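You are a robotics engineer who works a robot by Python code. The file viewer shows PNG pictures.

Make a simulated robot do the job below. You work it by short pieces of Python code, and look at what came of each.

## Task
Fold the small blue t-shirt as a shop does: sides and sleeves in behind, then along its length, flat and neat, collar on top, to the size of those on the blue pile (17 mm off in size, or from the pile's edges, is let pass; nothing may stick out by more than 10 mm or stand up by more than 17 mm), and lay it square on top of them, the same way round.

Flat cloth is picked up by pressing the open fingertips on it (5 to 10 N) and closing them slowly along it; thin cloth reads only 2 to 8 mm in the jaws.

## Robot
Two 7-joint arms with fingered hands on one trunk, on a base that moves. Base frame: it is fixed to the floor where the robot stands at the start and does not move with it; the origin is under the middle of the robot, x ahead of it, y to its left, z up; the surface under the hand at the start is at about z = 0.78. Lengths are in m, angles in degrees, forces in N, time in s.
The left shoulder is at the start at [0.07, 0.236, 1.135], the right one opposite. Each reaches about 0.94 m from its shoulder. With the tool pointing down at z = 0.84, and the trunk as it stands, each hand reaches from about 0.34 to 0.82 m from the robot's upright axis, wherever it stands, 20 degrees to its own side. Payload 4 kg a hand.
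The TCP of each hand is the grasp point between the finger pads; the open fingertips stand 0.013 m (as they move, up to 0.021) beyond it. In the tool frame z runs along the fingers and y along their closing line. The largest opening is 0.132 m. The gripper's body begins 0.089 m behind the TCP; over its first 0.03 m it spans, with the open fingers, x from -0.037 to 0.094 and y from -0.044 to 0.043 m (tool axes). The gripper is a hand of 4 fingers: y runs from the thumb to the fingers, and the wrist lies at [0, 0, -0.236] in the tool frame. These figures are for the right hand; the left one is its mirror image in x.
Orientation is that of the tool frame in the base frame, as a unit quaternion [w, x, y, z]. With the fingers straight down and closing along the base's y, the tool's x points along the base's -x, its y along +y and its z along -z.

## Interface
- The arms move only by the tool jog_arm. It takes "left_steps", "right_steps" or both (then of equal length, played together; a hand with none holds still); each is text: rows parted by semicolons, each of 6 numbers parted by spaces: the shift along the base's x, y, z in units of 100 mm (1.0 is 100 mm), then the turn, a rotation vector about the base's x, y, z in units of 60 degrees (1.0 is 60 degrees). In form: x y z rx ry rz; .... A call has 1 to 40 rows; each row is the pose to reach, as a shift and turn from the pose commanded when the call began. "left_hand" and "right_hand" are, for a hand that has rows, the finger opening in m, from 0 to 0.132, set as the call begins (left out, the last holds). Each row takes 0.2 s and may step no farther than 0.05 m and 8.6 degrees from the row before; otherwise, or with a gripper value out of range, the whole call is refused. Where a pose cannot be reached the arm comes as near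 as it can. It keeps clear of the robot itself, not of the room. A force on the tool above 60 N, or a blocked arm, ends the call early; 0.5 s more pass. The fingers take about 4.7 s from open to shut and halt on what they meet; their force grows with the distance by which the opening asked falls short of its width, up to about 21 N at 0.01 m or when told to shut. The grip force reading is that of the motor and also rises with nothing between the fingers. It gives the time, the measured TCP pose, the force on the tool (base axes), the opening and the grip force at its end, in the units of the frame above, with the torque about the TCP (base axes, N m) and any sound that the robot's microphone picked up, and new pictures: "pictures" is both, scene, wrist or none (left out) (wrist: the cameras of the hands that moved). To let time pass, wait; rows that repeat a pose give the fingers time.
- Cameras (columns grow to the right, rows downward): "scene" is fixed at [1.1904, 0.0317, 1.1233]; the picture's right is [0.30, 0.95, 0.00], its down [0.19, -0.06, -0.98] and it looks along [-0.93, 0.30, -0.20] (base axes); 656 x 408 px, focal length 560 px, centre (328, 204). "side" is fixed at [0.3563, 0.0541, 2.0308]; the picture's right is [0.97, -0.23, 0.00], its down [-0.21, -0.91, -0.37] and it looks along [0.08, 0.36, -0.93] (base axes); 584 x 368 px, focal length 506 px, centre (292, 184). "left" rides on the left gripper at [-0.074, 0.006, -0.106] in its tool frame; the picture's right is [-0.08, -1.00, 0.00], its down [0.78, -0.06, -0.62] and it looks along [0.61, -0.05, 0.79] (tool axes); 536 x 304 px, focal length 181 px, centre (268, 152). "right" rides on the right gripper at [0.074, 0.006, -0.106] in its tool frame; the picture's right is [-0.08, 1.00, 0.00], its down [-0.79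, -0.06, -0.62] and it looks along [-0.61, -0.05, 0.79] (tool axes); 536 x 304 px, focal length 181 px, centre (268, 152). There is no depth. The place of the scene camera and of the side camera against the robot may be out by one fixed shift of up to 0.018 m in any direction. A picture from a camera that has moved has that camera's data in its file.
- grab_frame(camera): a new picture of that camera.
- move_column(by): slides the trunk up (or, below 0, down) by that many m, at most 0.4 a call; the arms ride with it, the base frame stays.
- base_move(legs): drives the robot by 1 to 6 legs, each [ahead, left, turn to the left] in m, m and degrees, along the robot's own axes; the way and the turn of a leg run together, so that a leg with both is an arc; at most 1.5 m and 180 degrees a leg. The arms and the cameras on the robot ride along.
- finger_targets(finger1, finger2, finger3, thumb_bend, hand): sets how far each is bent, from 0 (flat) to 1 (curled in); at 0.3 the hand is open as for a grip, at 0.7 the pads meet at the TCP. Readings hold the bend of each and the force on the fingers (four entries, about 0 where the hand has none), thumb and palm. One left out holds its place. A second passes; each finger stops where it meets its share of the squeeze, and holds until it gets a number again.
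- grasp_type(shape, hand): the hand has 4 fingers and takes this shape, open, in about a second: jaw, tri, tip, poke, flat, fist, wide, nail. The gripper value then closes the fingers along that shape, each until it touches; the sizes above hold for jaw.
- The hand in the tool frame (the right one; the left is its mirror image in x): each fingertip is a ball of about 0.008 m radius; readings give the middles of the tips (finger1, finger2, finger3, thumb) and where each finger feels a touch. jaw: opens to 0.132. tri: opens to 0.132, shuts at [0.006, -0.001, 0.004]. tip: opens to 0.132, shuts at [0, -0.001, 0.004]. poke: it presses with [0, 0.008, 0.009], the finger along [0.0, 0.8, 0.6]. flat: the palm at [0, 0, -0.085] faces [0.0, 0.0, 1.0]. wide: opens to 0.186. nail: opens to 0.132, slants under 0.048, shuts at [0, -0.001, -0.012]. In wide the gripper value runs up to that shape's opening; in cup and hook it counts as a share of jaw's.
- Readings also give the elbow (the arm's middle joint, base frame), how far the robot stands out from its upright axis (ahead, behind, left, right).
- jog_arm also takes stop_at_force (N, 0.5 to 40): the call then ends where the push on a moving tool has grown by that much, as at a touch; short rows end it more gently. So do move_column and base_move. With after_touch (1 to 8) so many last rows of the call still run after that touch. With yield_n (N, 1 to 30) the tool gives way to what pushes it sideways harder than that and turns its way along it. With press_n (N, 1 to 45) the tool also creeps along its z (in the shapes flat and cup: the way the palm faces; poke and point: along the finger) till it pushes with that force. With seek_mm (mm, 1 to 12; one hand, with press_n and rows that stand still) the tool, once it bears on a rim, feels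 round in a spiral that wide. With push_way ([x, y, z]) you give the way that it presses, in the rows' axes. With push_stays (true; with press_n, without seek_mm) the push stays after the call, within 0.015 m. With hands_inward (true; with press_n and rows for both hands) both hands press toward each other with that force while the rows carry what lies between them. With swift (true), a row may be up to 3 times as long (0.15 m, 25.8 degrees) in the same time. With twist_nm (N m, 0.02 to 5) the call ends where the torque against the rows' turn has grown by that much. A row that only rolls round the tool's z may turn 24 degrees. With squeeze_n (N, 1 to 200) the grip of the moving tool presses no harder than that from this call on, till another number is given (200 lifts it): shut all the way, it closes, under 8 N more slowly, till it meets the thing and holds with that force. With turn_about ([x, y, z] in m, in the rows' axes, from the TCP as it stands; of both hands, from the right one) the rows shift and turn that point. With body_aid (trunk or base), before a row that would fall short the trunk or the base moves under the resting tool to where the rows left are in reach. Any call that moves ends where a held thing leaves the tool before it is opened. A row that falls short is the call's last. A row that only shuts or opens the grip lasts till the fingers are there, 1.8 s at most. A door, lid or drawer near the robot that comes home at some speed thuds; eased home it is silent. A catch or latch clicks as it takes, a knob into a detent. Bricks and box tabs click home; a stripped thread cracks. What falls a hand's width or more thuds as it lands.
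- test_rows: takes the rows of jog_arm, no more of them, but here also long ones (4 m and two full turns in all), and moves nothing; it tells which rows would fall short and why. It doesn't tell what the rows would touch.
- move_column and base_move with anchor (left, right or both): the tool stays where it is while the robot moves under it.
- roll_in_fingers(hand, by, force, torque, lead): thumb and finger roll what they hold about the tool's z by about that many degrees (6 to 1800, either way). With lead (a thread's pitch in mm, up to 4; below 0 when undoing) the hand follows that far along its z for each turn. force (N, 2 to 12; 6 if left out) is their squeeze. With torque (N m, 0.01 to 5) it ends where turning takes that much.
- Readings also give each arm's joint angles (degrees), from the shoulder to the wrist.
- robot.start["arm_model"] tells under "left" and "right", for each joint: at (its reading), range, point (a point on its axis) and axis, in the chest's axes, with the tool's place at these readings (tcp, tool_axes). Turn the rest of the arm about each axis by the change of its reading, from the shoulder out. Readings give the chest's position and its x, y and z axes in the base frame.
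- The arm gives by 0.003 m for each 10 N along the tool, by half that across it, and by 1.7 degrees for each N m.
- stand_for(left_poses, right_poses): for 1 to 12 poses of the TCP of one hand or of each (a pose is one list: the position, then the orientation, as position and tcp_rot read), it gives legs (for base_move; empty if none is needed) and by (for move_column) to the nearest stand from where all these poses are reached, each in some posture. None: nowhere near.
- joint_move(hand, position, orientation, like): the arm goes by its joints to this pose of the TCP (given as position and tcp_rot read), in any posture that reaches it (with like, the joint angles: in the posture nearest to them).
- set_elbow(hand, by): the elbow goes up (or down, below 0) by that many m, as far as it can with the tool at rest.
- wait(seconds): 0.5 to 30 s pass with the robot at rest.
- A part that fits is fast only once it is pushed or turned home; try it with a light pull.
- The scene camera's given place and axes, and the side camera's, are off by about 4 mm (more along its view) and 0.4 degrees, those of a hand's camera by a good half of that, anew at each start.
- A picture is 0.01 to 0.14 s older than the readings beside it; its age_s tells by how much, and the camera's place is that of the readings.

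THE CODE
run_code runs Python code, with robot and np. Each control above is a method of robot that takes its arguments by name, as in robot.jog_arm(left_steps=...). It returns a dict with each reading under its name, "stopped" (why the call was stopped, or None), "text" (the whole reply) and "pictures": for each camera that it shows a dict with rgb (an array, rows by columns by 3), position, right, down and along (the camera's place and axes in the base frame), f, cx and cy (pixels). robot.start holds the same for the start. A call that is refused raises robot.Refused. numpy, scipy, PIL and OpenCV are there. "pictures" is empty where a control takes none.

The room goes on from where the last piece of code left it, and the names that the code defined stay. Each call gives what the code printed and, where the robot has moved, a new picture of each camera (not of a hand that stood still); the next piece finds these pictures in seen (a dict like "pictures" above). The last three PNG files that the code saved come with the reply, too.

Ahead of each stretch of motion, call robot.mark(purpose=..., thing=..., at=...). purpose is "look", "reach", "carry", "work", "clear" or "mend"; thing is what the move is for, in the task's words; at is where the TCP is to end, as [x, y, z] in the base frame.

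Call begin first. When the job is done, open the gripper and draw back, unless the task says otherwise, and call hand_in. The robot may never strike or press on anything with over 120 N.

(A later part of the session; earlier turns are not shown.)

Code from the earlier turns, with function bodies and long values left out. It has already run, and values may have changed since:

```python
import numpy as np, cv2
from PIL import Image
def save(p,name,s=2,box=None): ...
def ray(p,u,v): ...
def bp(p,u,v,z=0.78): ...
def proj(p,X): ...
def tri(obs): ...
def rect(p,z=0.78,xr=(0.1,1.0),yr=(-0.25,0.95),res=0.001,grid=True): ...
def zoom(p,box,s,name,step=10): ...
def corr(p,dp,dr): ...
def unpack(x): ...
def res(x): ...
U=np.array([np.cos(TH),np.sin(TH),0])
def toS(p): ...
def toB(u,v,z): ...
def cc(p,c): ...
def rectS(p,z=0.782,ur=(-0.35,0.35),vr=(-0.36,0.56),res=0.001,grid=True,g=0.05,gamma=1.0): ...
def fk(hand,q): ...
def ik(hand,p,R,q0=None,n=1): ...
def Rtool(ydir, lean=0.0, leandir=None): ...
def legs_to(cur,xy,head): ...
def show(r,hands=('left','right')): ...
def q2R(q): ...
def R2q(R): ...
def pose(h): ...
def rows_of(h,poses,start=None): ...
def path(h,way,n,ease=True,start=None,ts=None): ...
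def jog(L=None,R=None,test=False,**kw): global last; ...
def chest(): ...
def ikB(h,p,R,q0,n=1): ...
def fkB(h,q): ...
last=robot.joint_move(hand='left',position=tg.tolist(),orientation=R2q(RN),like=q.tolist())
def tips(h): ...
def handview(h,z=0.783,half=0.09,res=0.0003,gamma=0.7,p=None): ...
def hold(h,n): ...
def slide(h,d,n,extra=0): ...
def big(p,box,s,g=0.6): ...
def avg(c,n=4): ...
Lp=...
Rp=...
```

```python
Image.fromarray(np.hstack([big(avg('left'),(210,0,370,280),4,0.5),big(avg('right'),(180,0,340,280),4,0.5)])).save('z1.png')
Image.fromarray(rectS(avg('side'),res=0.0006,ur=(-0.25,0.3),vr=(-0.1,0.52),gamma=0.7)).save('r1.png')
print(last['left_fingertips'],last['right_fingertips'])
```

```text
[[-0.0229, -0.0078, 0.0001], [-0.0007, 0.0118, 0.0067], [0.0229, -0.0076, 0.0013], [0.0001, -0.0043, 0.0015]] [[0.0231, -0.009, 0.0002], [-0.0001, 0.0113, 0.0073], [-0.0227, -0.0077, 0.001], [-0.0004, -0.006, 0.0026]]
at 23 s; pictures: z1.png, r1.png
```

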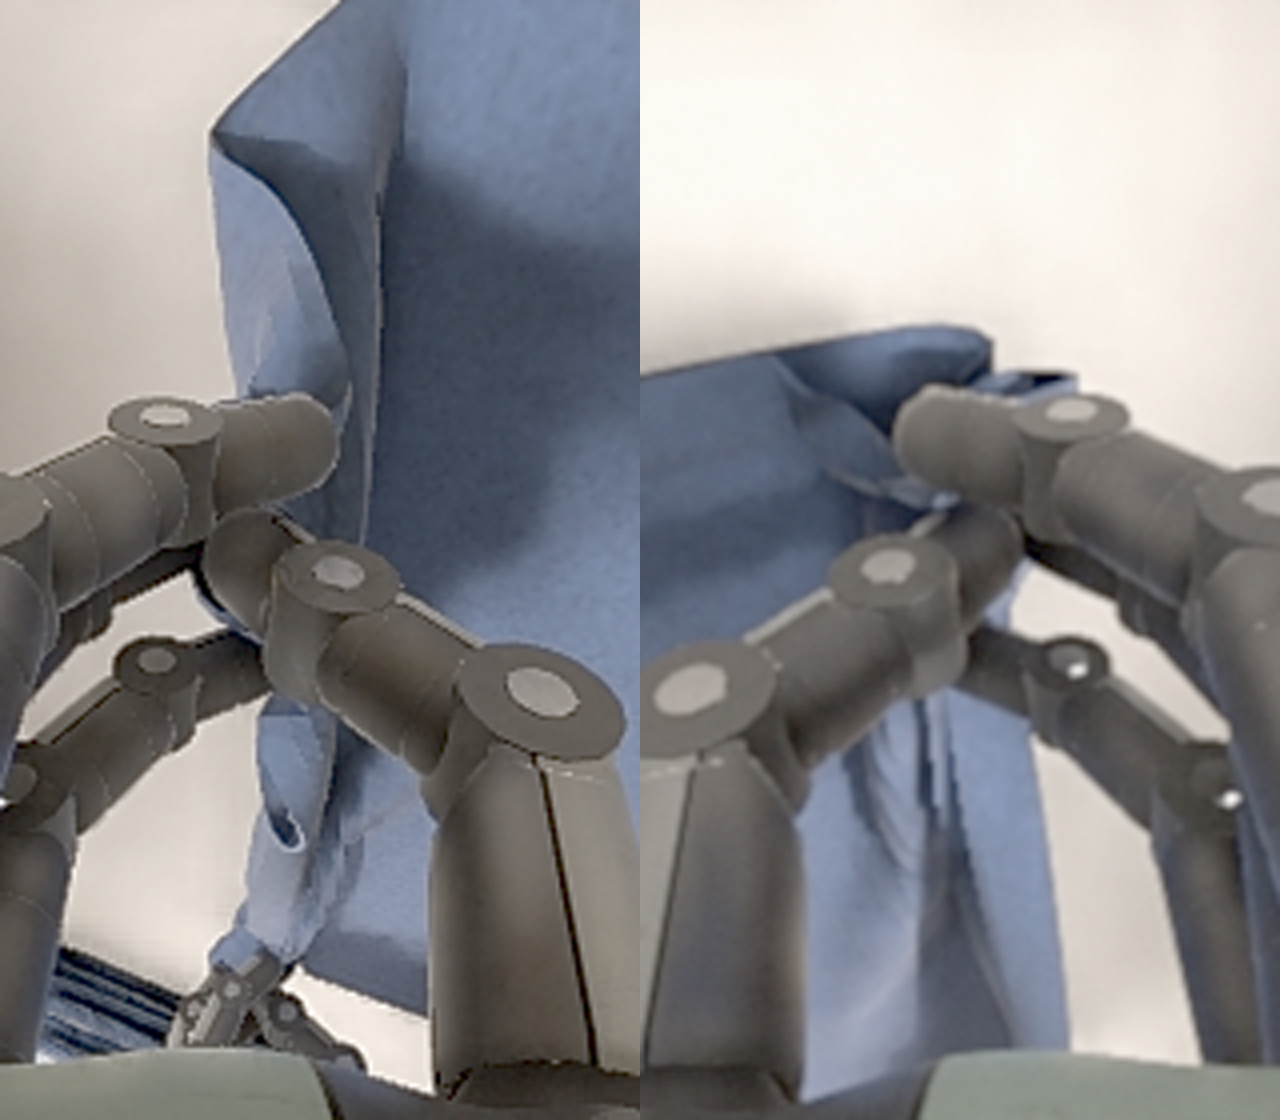

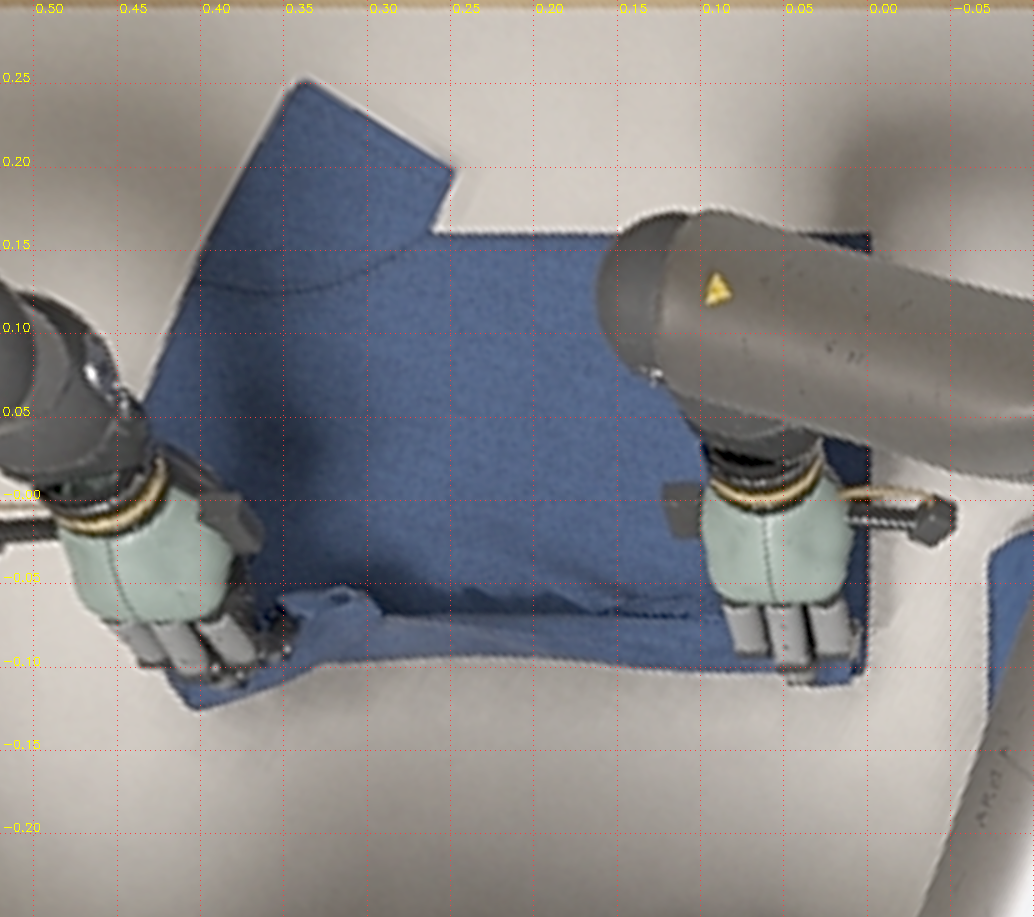

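```python
Lp=path('left',[(toB(-0.05,0.333,0.872),Rtool(-U,24,U)),(toB(-0.012,0.333,0.838),Rtool(-U,29,U)),(toB(0.006,0.333,0.812),Rtool(-U,31,U))],10)
Rp=path('right',[(toB(-0.080,0.028,0.819),Rtool(-U,31,U)),(toB(-0.067,0.028,0.810),Rtool(-U,35,U))],10)
jog(Lp,Rp,pictures='wrist')
def look(box=(280,200,600,400),ur=(-0.25,0.3),vr=(-0.1,0.52),hands=True):
    Image.fromarray(big(avg('scene'),box,4,0.7)).save('s.png')
    Image.fromarray(rectS(avg('side'),z=0.784,res=0.0006,ur=ur,vr=vr,gamma=0.7)).save('r1.png')
    if hands: Image.fromarray(np.hstack([big(avg('left'),(150,0,390,290),3,0.5),big(avg('right'),(150,0,390,290),3,0.5)])).save('z1.png')
look()
```

```text
t 26.2 stopped None base [0.0664, 0.3288, 16.3] chest [0.0745, 0.3341, 1.2155]
left S [0.0058 0.3332 0.8124] F [-1.8, -0.2, 1.9] w 0.0 gf 21.0 ff [0.0, 0.0, 0.0, 0.0, 0.1, 0.0] q [95.7, 7.7, -133.6, 62.4, -75.1, 48.6, -43.4]
right S [-0.0662  0.0278  0.8102] F [-0.2, 0.5, 0.3] w 0.0 gf 21.0 ff [0.1, 0.0, 0.0, 0.0, 0.0, 0.0] q [97.0, 16.2, -129.4, 81.8, -70.6, 42.8, -30.8]
at 28 s; pictures: scene, right, left, side, s.png, r1.png, z1.png
```

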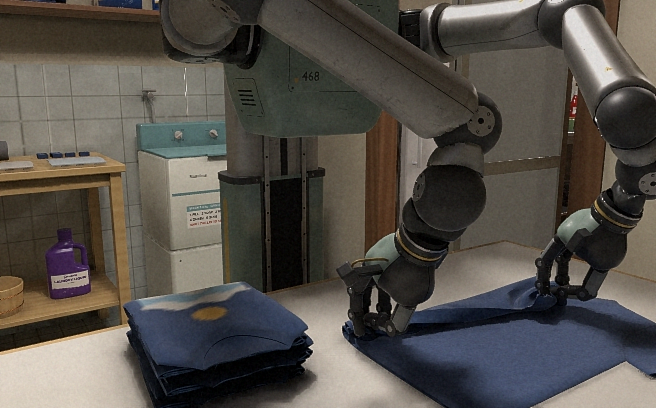

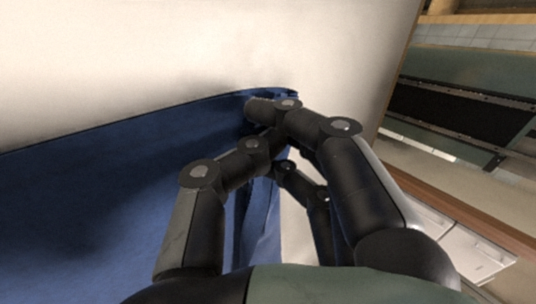

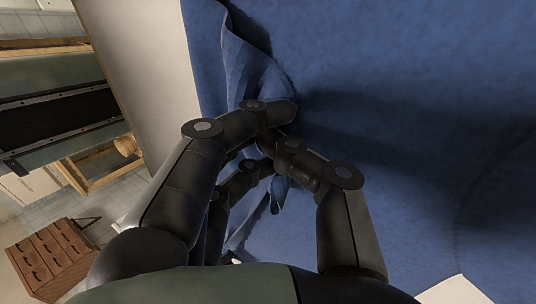

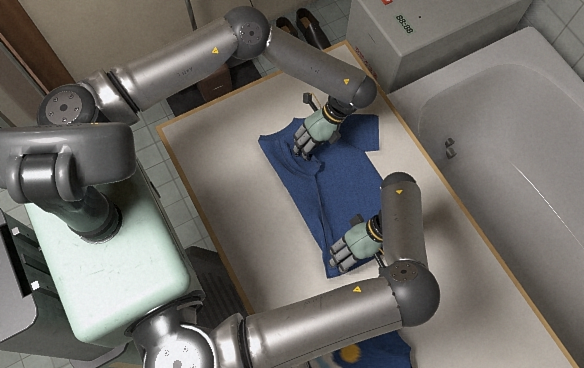

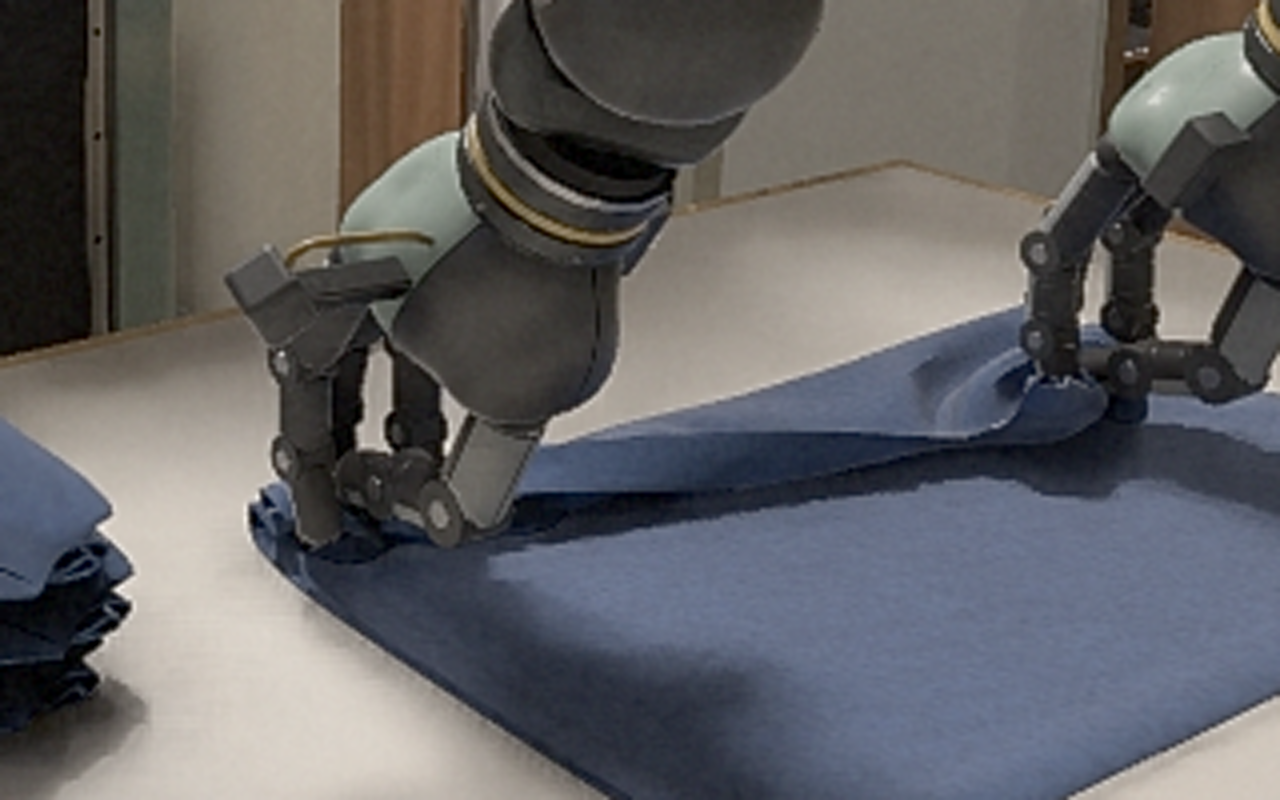

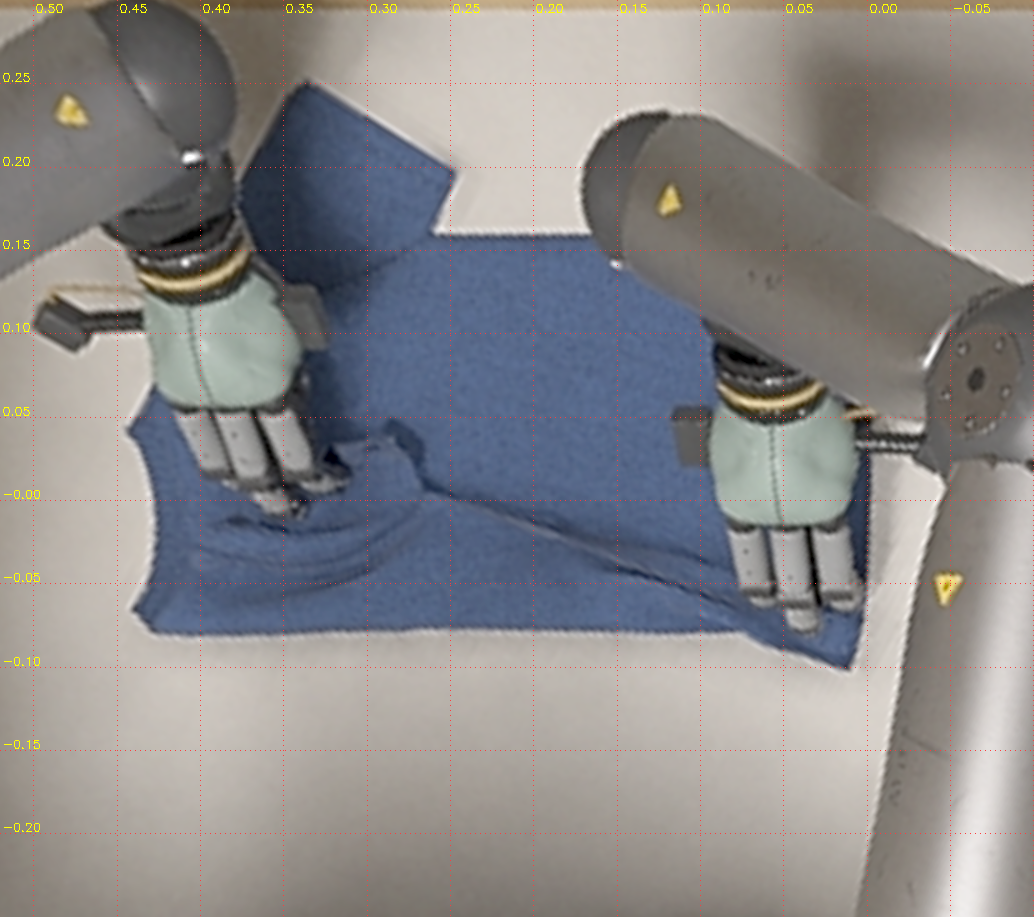

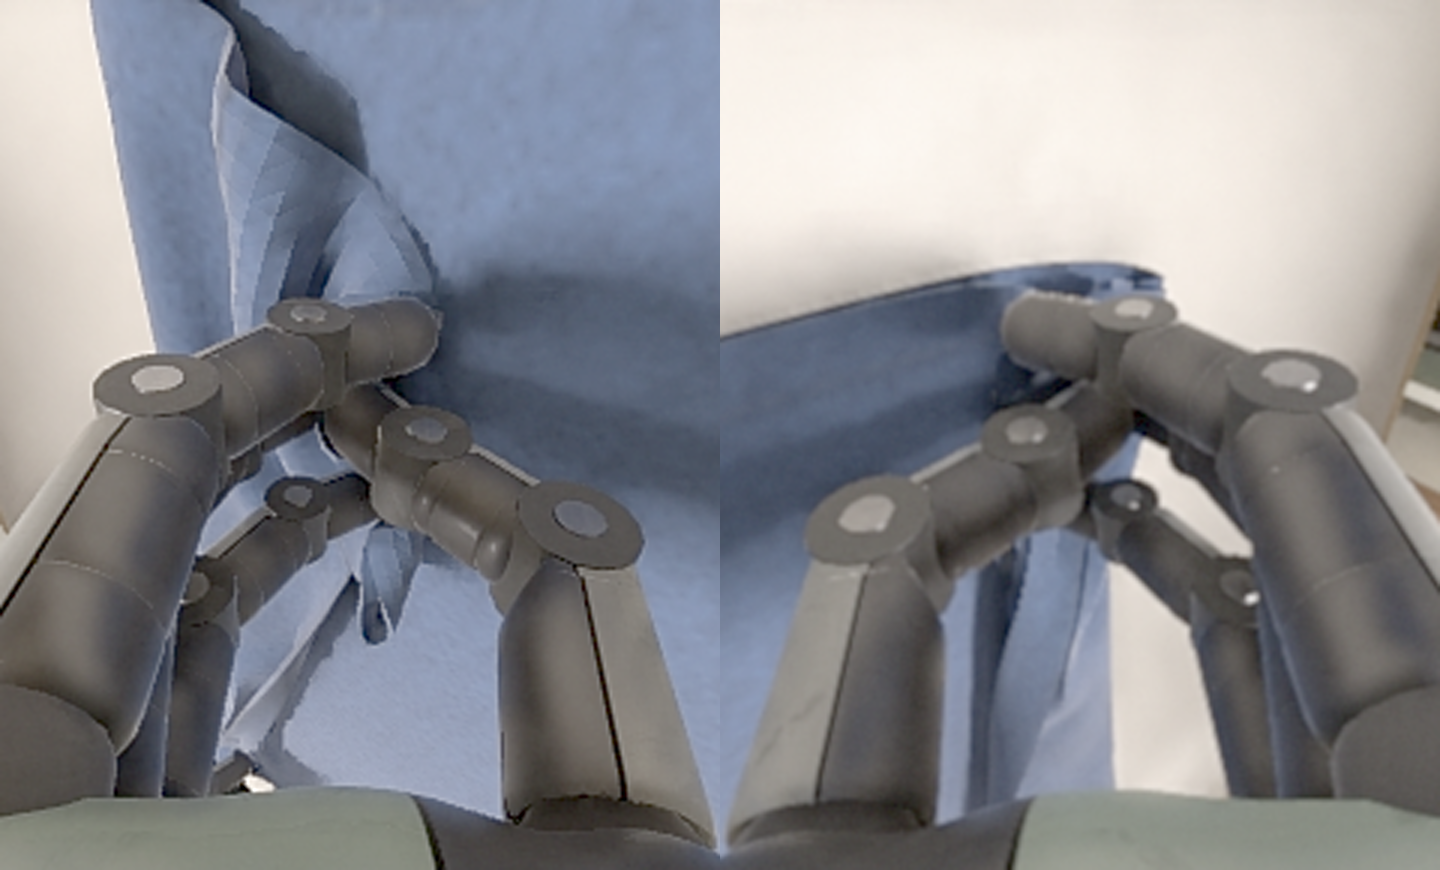

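```python
robot.mark(purpose='mend',thing='near fold of the small blue t-shirt',at=toB(-0.105,0.333,0.875).tolist())
print(last['left_bend'],last['right_bend'])
Lp=path('left',[(toB(-0.03,0.333,0.850),Rtool(-U,27,U)),(toB(-0.075,0.333,0.874),Rtool(-U,22,U)),(toB(-0.112,0.333,0.876),Rtool(-U,18,U))],9)
Rp=path('right',[(toB(-0.085,0.028,0.816),Rtool(-U,30,U)),(toB(-0.102,0.028,0.814),Rtool(-U,22,U))],9)
jog(Lp,Rp)
for h in('left','right'):
    last=robot.finger_targets(finger1=0.62,finger3=0.62,hand=h); print(last[h+'_bend'],last[h+'_fingertips'],last[h+'_gripper_force'])
look()
```

```text
[0.77, 0.66, 0.76, 0.73] [0.77, 0.66, 0.77, 0.75]
t 30.7 stopped None base [0.0664, 0.3288, 16.3] chest [0.0742, 0.3341, 1.2162]
left S [-0.1121  0.3332  0.8747] F [-0.9, -0.2, 0.7] w 0.0 gf 21.5 ff [0.0, 0.1, 0.0, 0.0, 0.0, 0.0] q [105.7, 31.8, -117.7, 114.9, -70.7, 22.0, -10.3]
right S [-0.1027  0.0279  0.8139] F [0.2, 0.5, -0.1] w 0.0 gf 20.9 ff [0.1, 0.1, 0.0, 0.1, 0.1, 0.0] q [99.6, 27.1, -123.4, 105.2, -65.5, 22.4, -14.9]
[0.67, 0.66, 0.67, 0.73] [[-0.023, 0.0139, 0.0041], [0.0006, 0.0127, 0.0082], [0.0232, 0.0143, 0.0048], [-0.0005, -0.0023, 0.001]] 0.0
[0.64, 0.66, 0.66, 0.75] [[0.0228, 0.019, 0.0046], [0.0007, 0.0118, 0.008], [-0.023, 0.0152, 0.0038], [0.0, 0.0019, -0.0011]] 0.1
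at 34 s; pictures: scene, right, left, side, s.png, r1.png, z1.png
```

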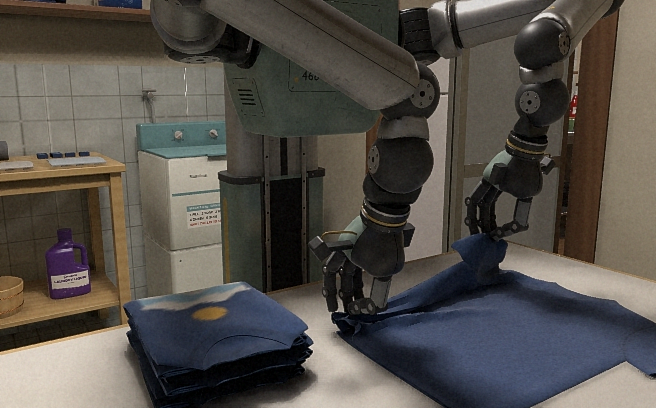

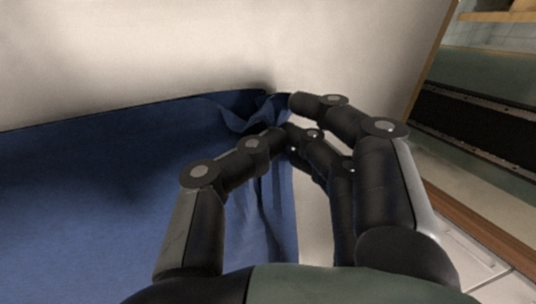

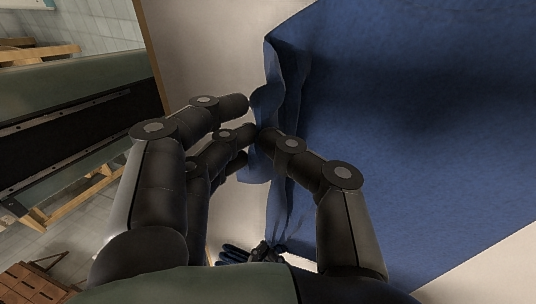

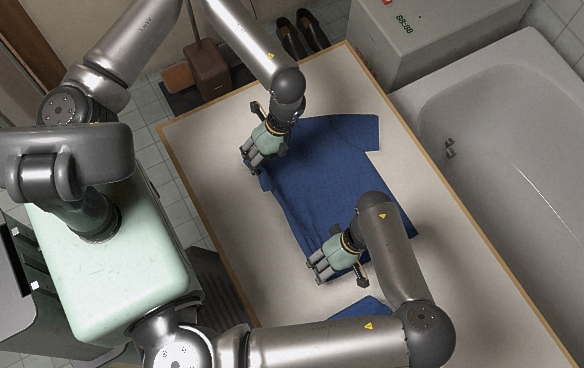

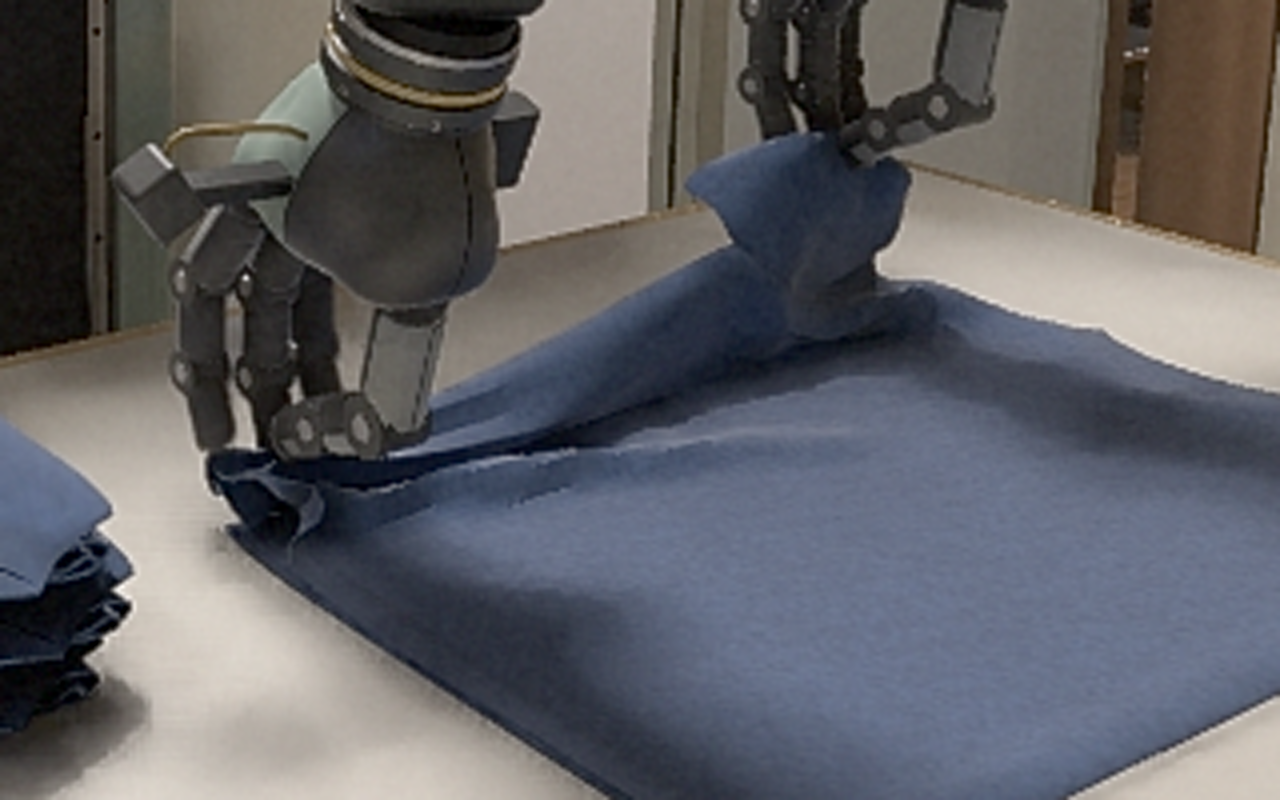

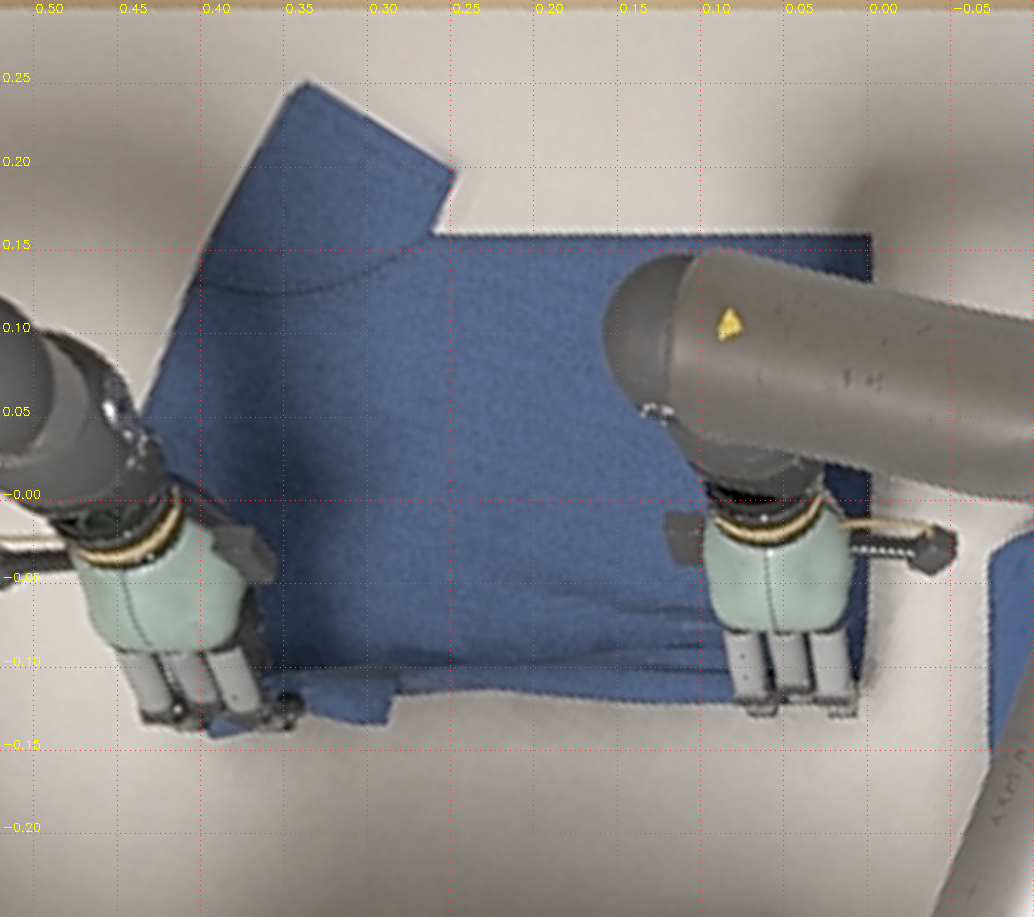

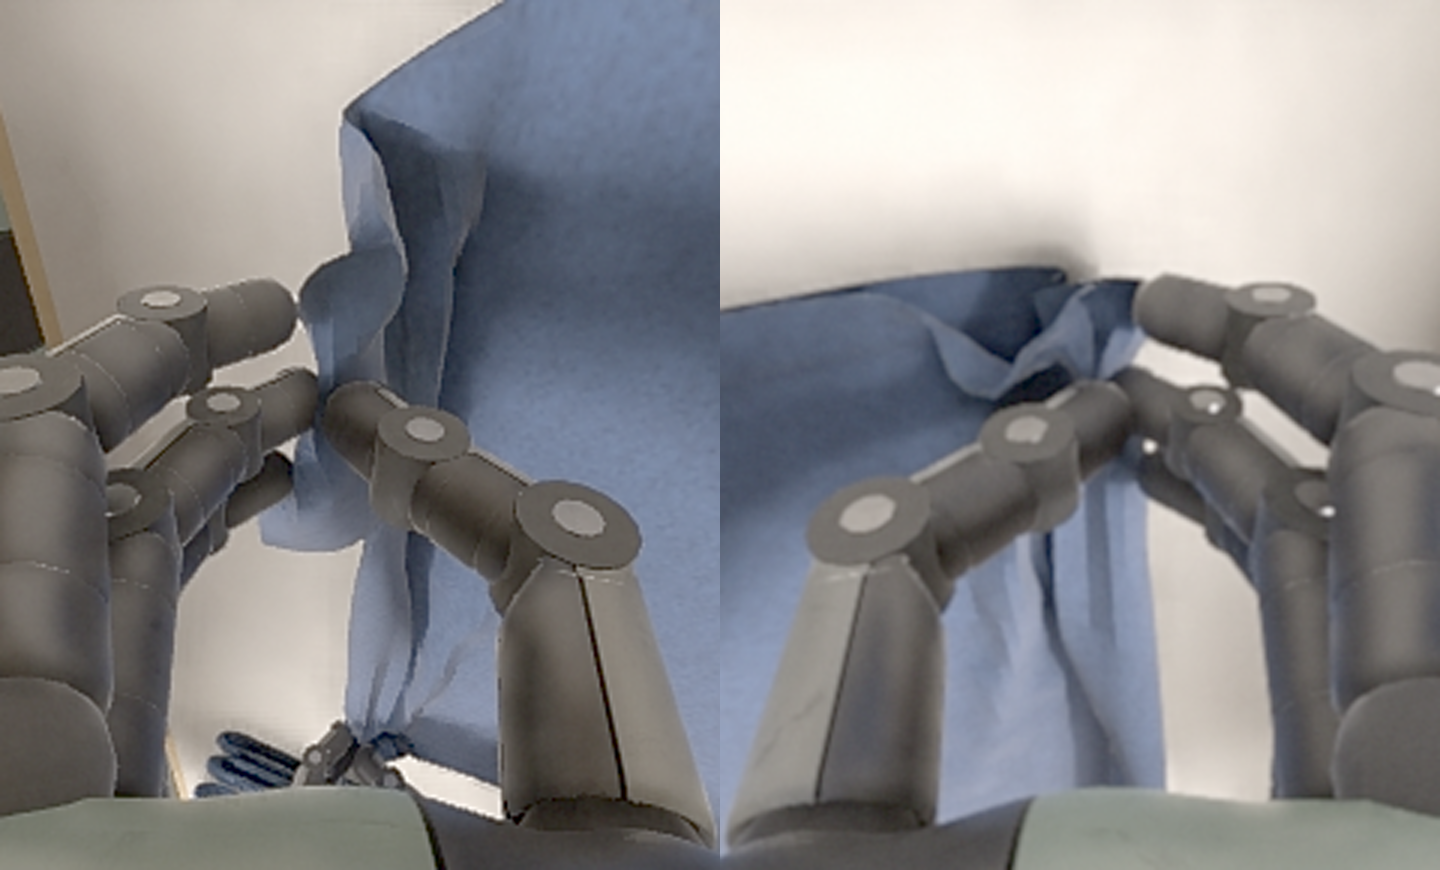

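```python
robot.mark(purpose='work',thing='fold the near side and sleeve in',at=toB(-0.015,0.333,0.805).tolist())
Lp=path('left',[(toB(-0.075,0.333,0.868),Rtool(-U,22,U)),(toB(-0.042,0.333,0.843),Rtool(-U,26,U)),(toB(-0.022,0.333,0.815),Rtool(-U,28,U))],9)
Rp=path('right',[(toB(-0.088,0.028,0.815),Rtool(-U,25,U)),(toB(-0.074,0.028,0.808),Rtool(-U,28,U))],9)
jog(Lp,Rp)
look()
```

```text
t 35.9 stopped None base [0.0664, 0.3289, 16.3] chest [0.0743, 0.3344, 1.2151]
left S [-0.0211  0.3328  0.8149] F [-1.4, 0.7, 1.6] w 0.0181 gf 0.1 ff [0.0, 0.0, 0.0, 0.0, 0.0, 0.0] q [97.2, 16.2, -126.1, 77.5, -72.9, 37.4, -34.3]
right S [-0.0742  0.0288  0.8077] F [-0.4, -0.3, 0.0] w 0.0151 gf 0.1 ff [0.0, 0.1, 0.1, 0.1, 0.0, 0.0] q [98.6, 21.5, -126.4, 92.4, -66.7, 32.4, -22.9]
at 36 s; pictures: scene, right, left, side, s.png, r1.png, z1.png
```

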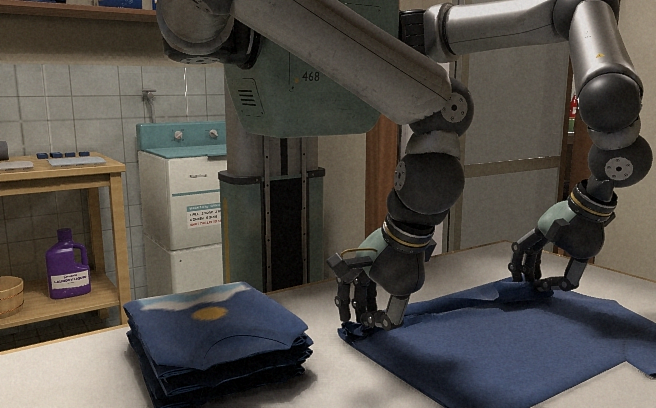

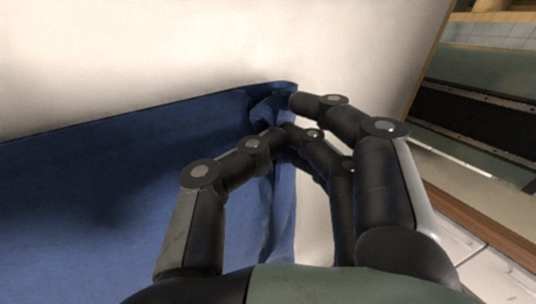

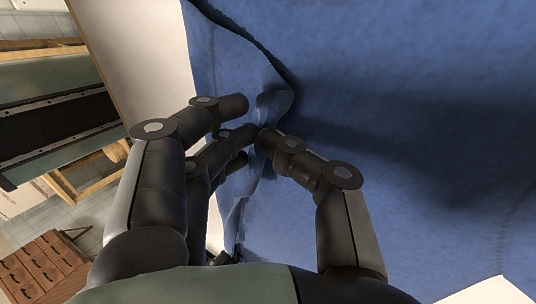

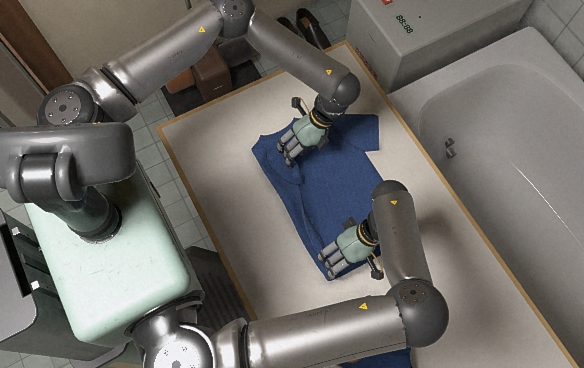

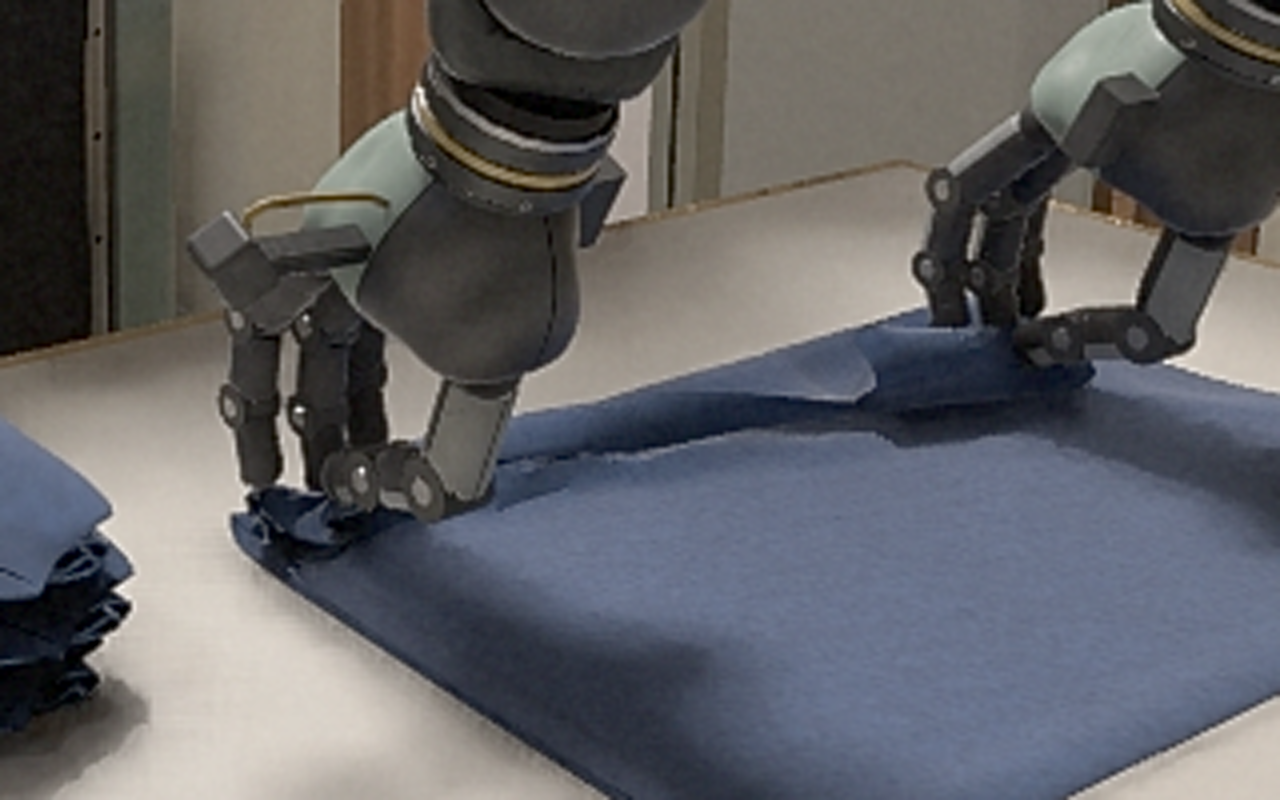

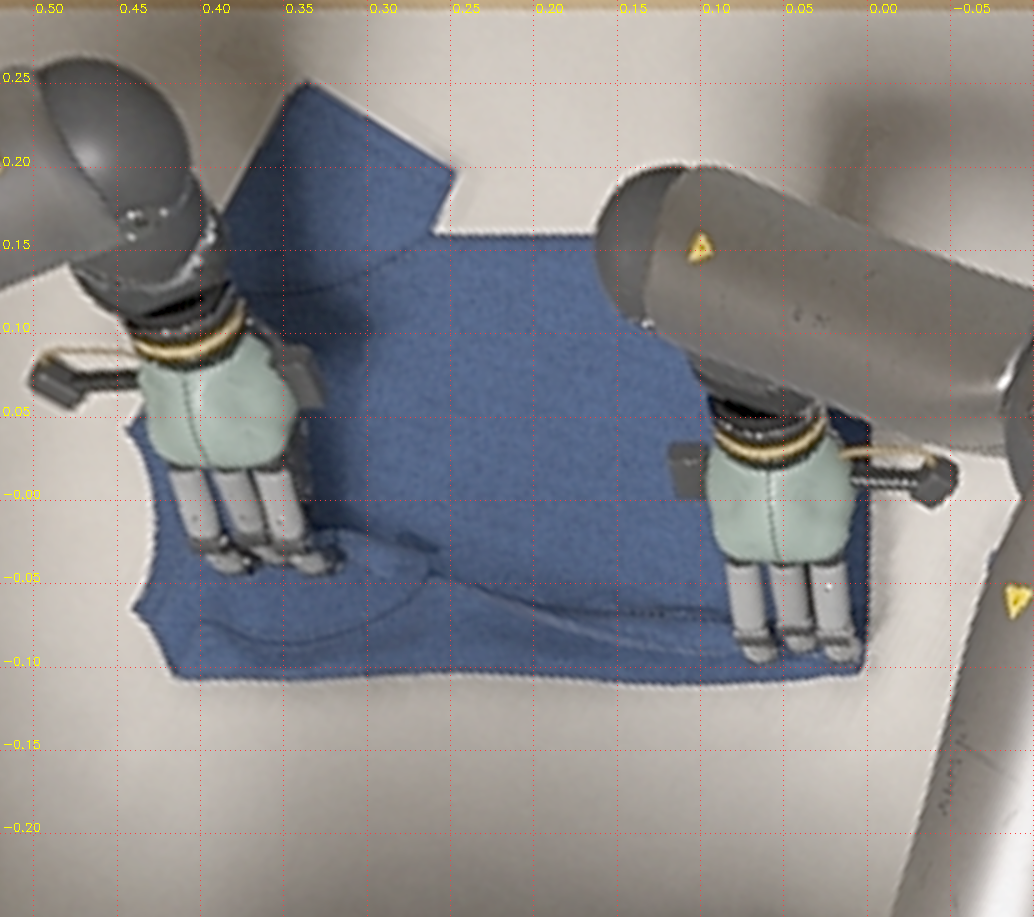

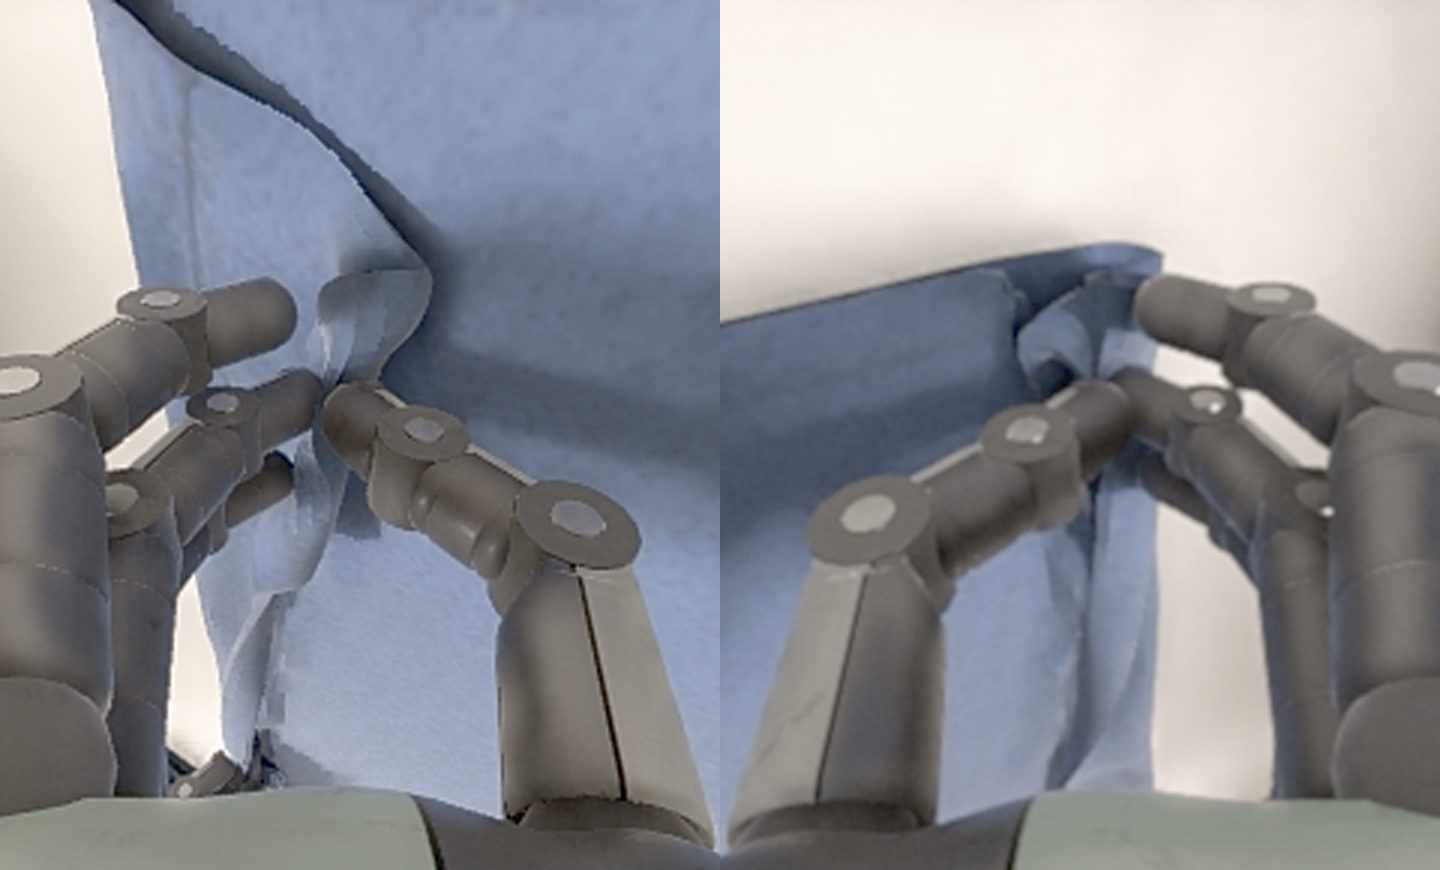

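```python
Lp=path('left',[(toB(0.001,0.333,0.812),Rtool(-U,30,U))],5)
Rp=path('right',[(toB(-0.050,0.028,0.809),Rtool(-U,30,U))],5)
jog(Lp,Rp)
look()
```

```text
t 37.9 stopped None base [0.0664, 0.3288, 16.3] chest [0.0745, 0.3341, 1.2151]
left S [8.000e-04 3.335e-01 8.122e-01] F [-1.6, 0.7, 1.6] w 0.0181 gf 0.0 ff [0.0, 0.0, 0.0, 0.0, 0.0, 0.0] q [95.8, 9.8, -130.9, 65.6, -75.3, 45.0, -41.5]
right S [-0.05    0.0263  0.8086] F [-0.4, 0.1, -0.5] w 0.0151 gf 0.0 ff [0.0, 0.0, 0.0, 0.0, 0.0, 0.0] q [98.1, 17.4, -128.8, 83.3, -68.7, 38.8, -29.2]
at 38 s; pictures: scene, right, left, side, s.png, r1.png, z1.png
```

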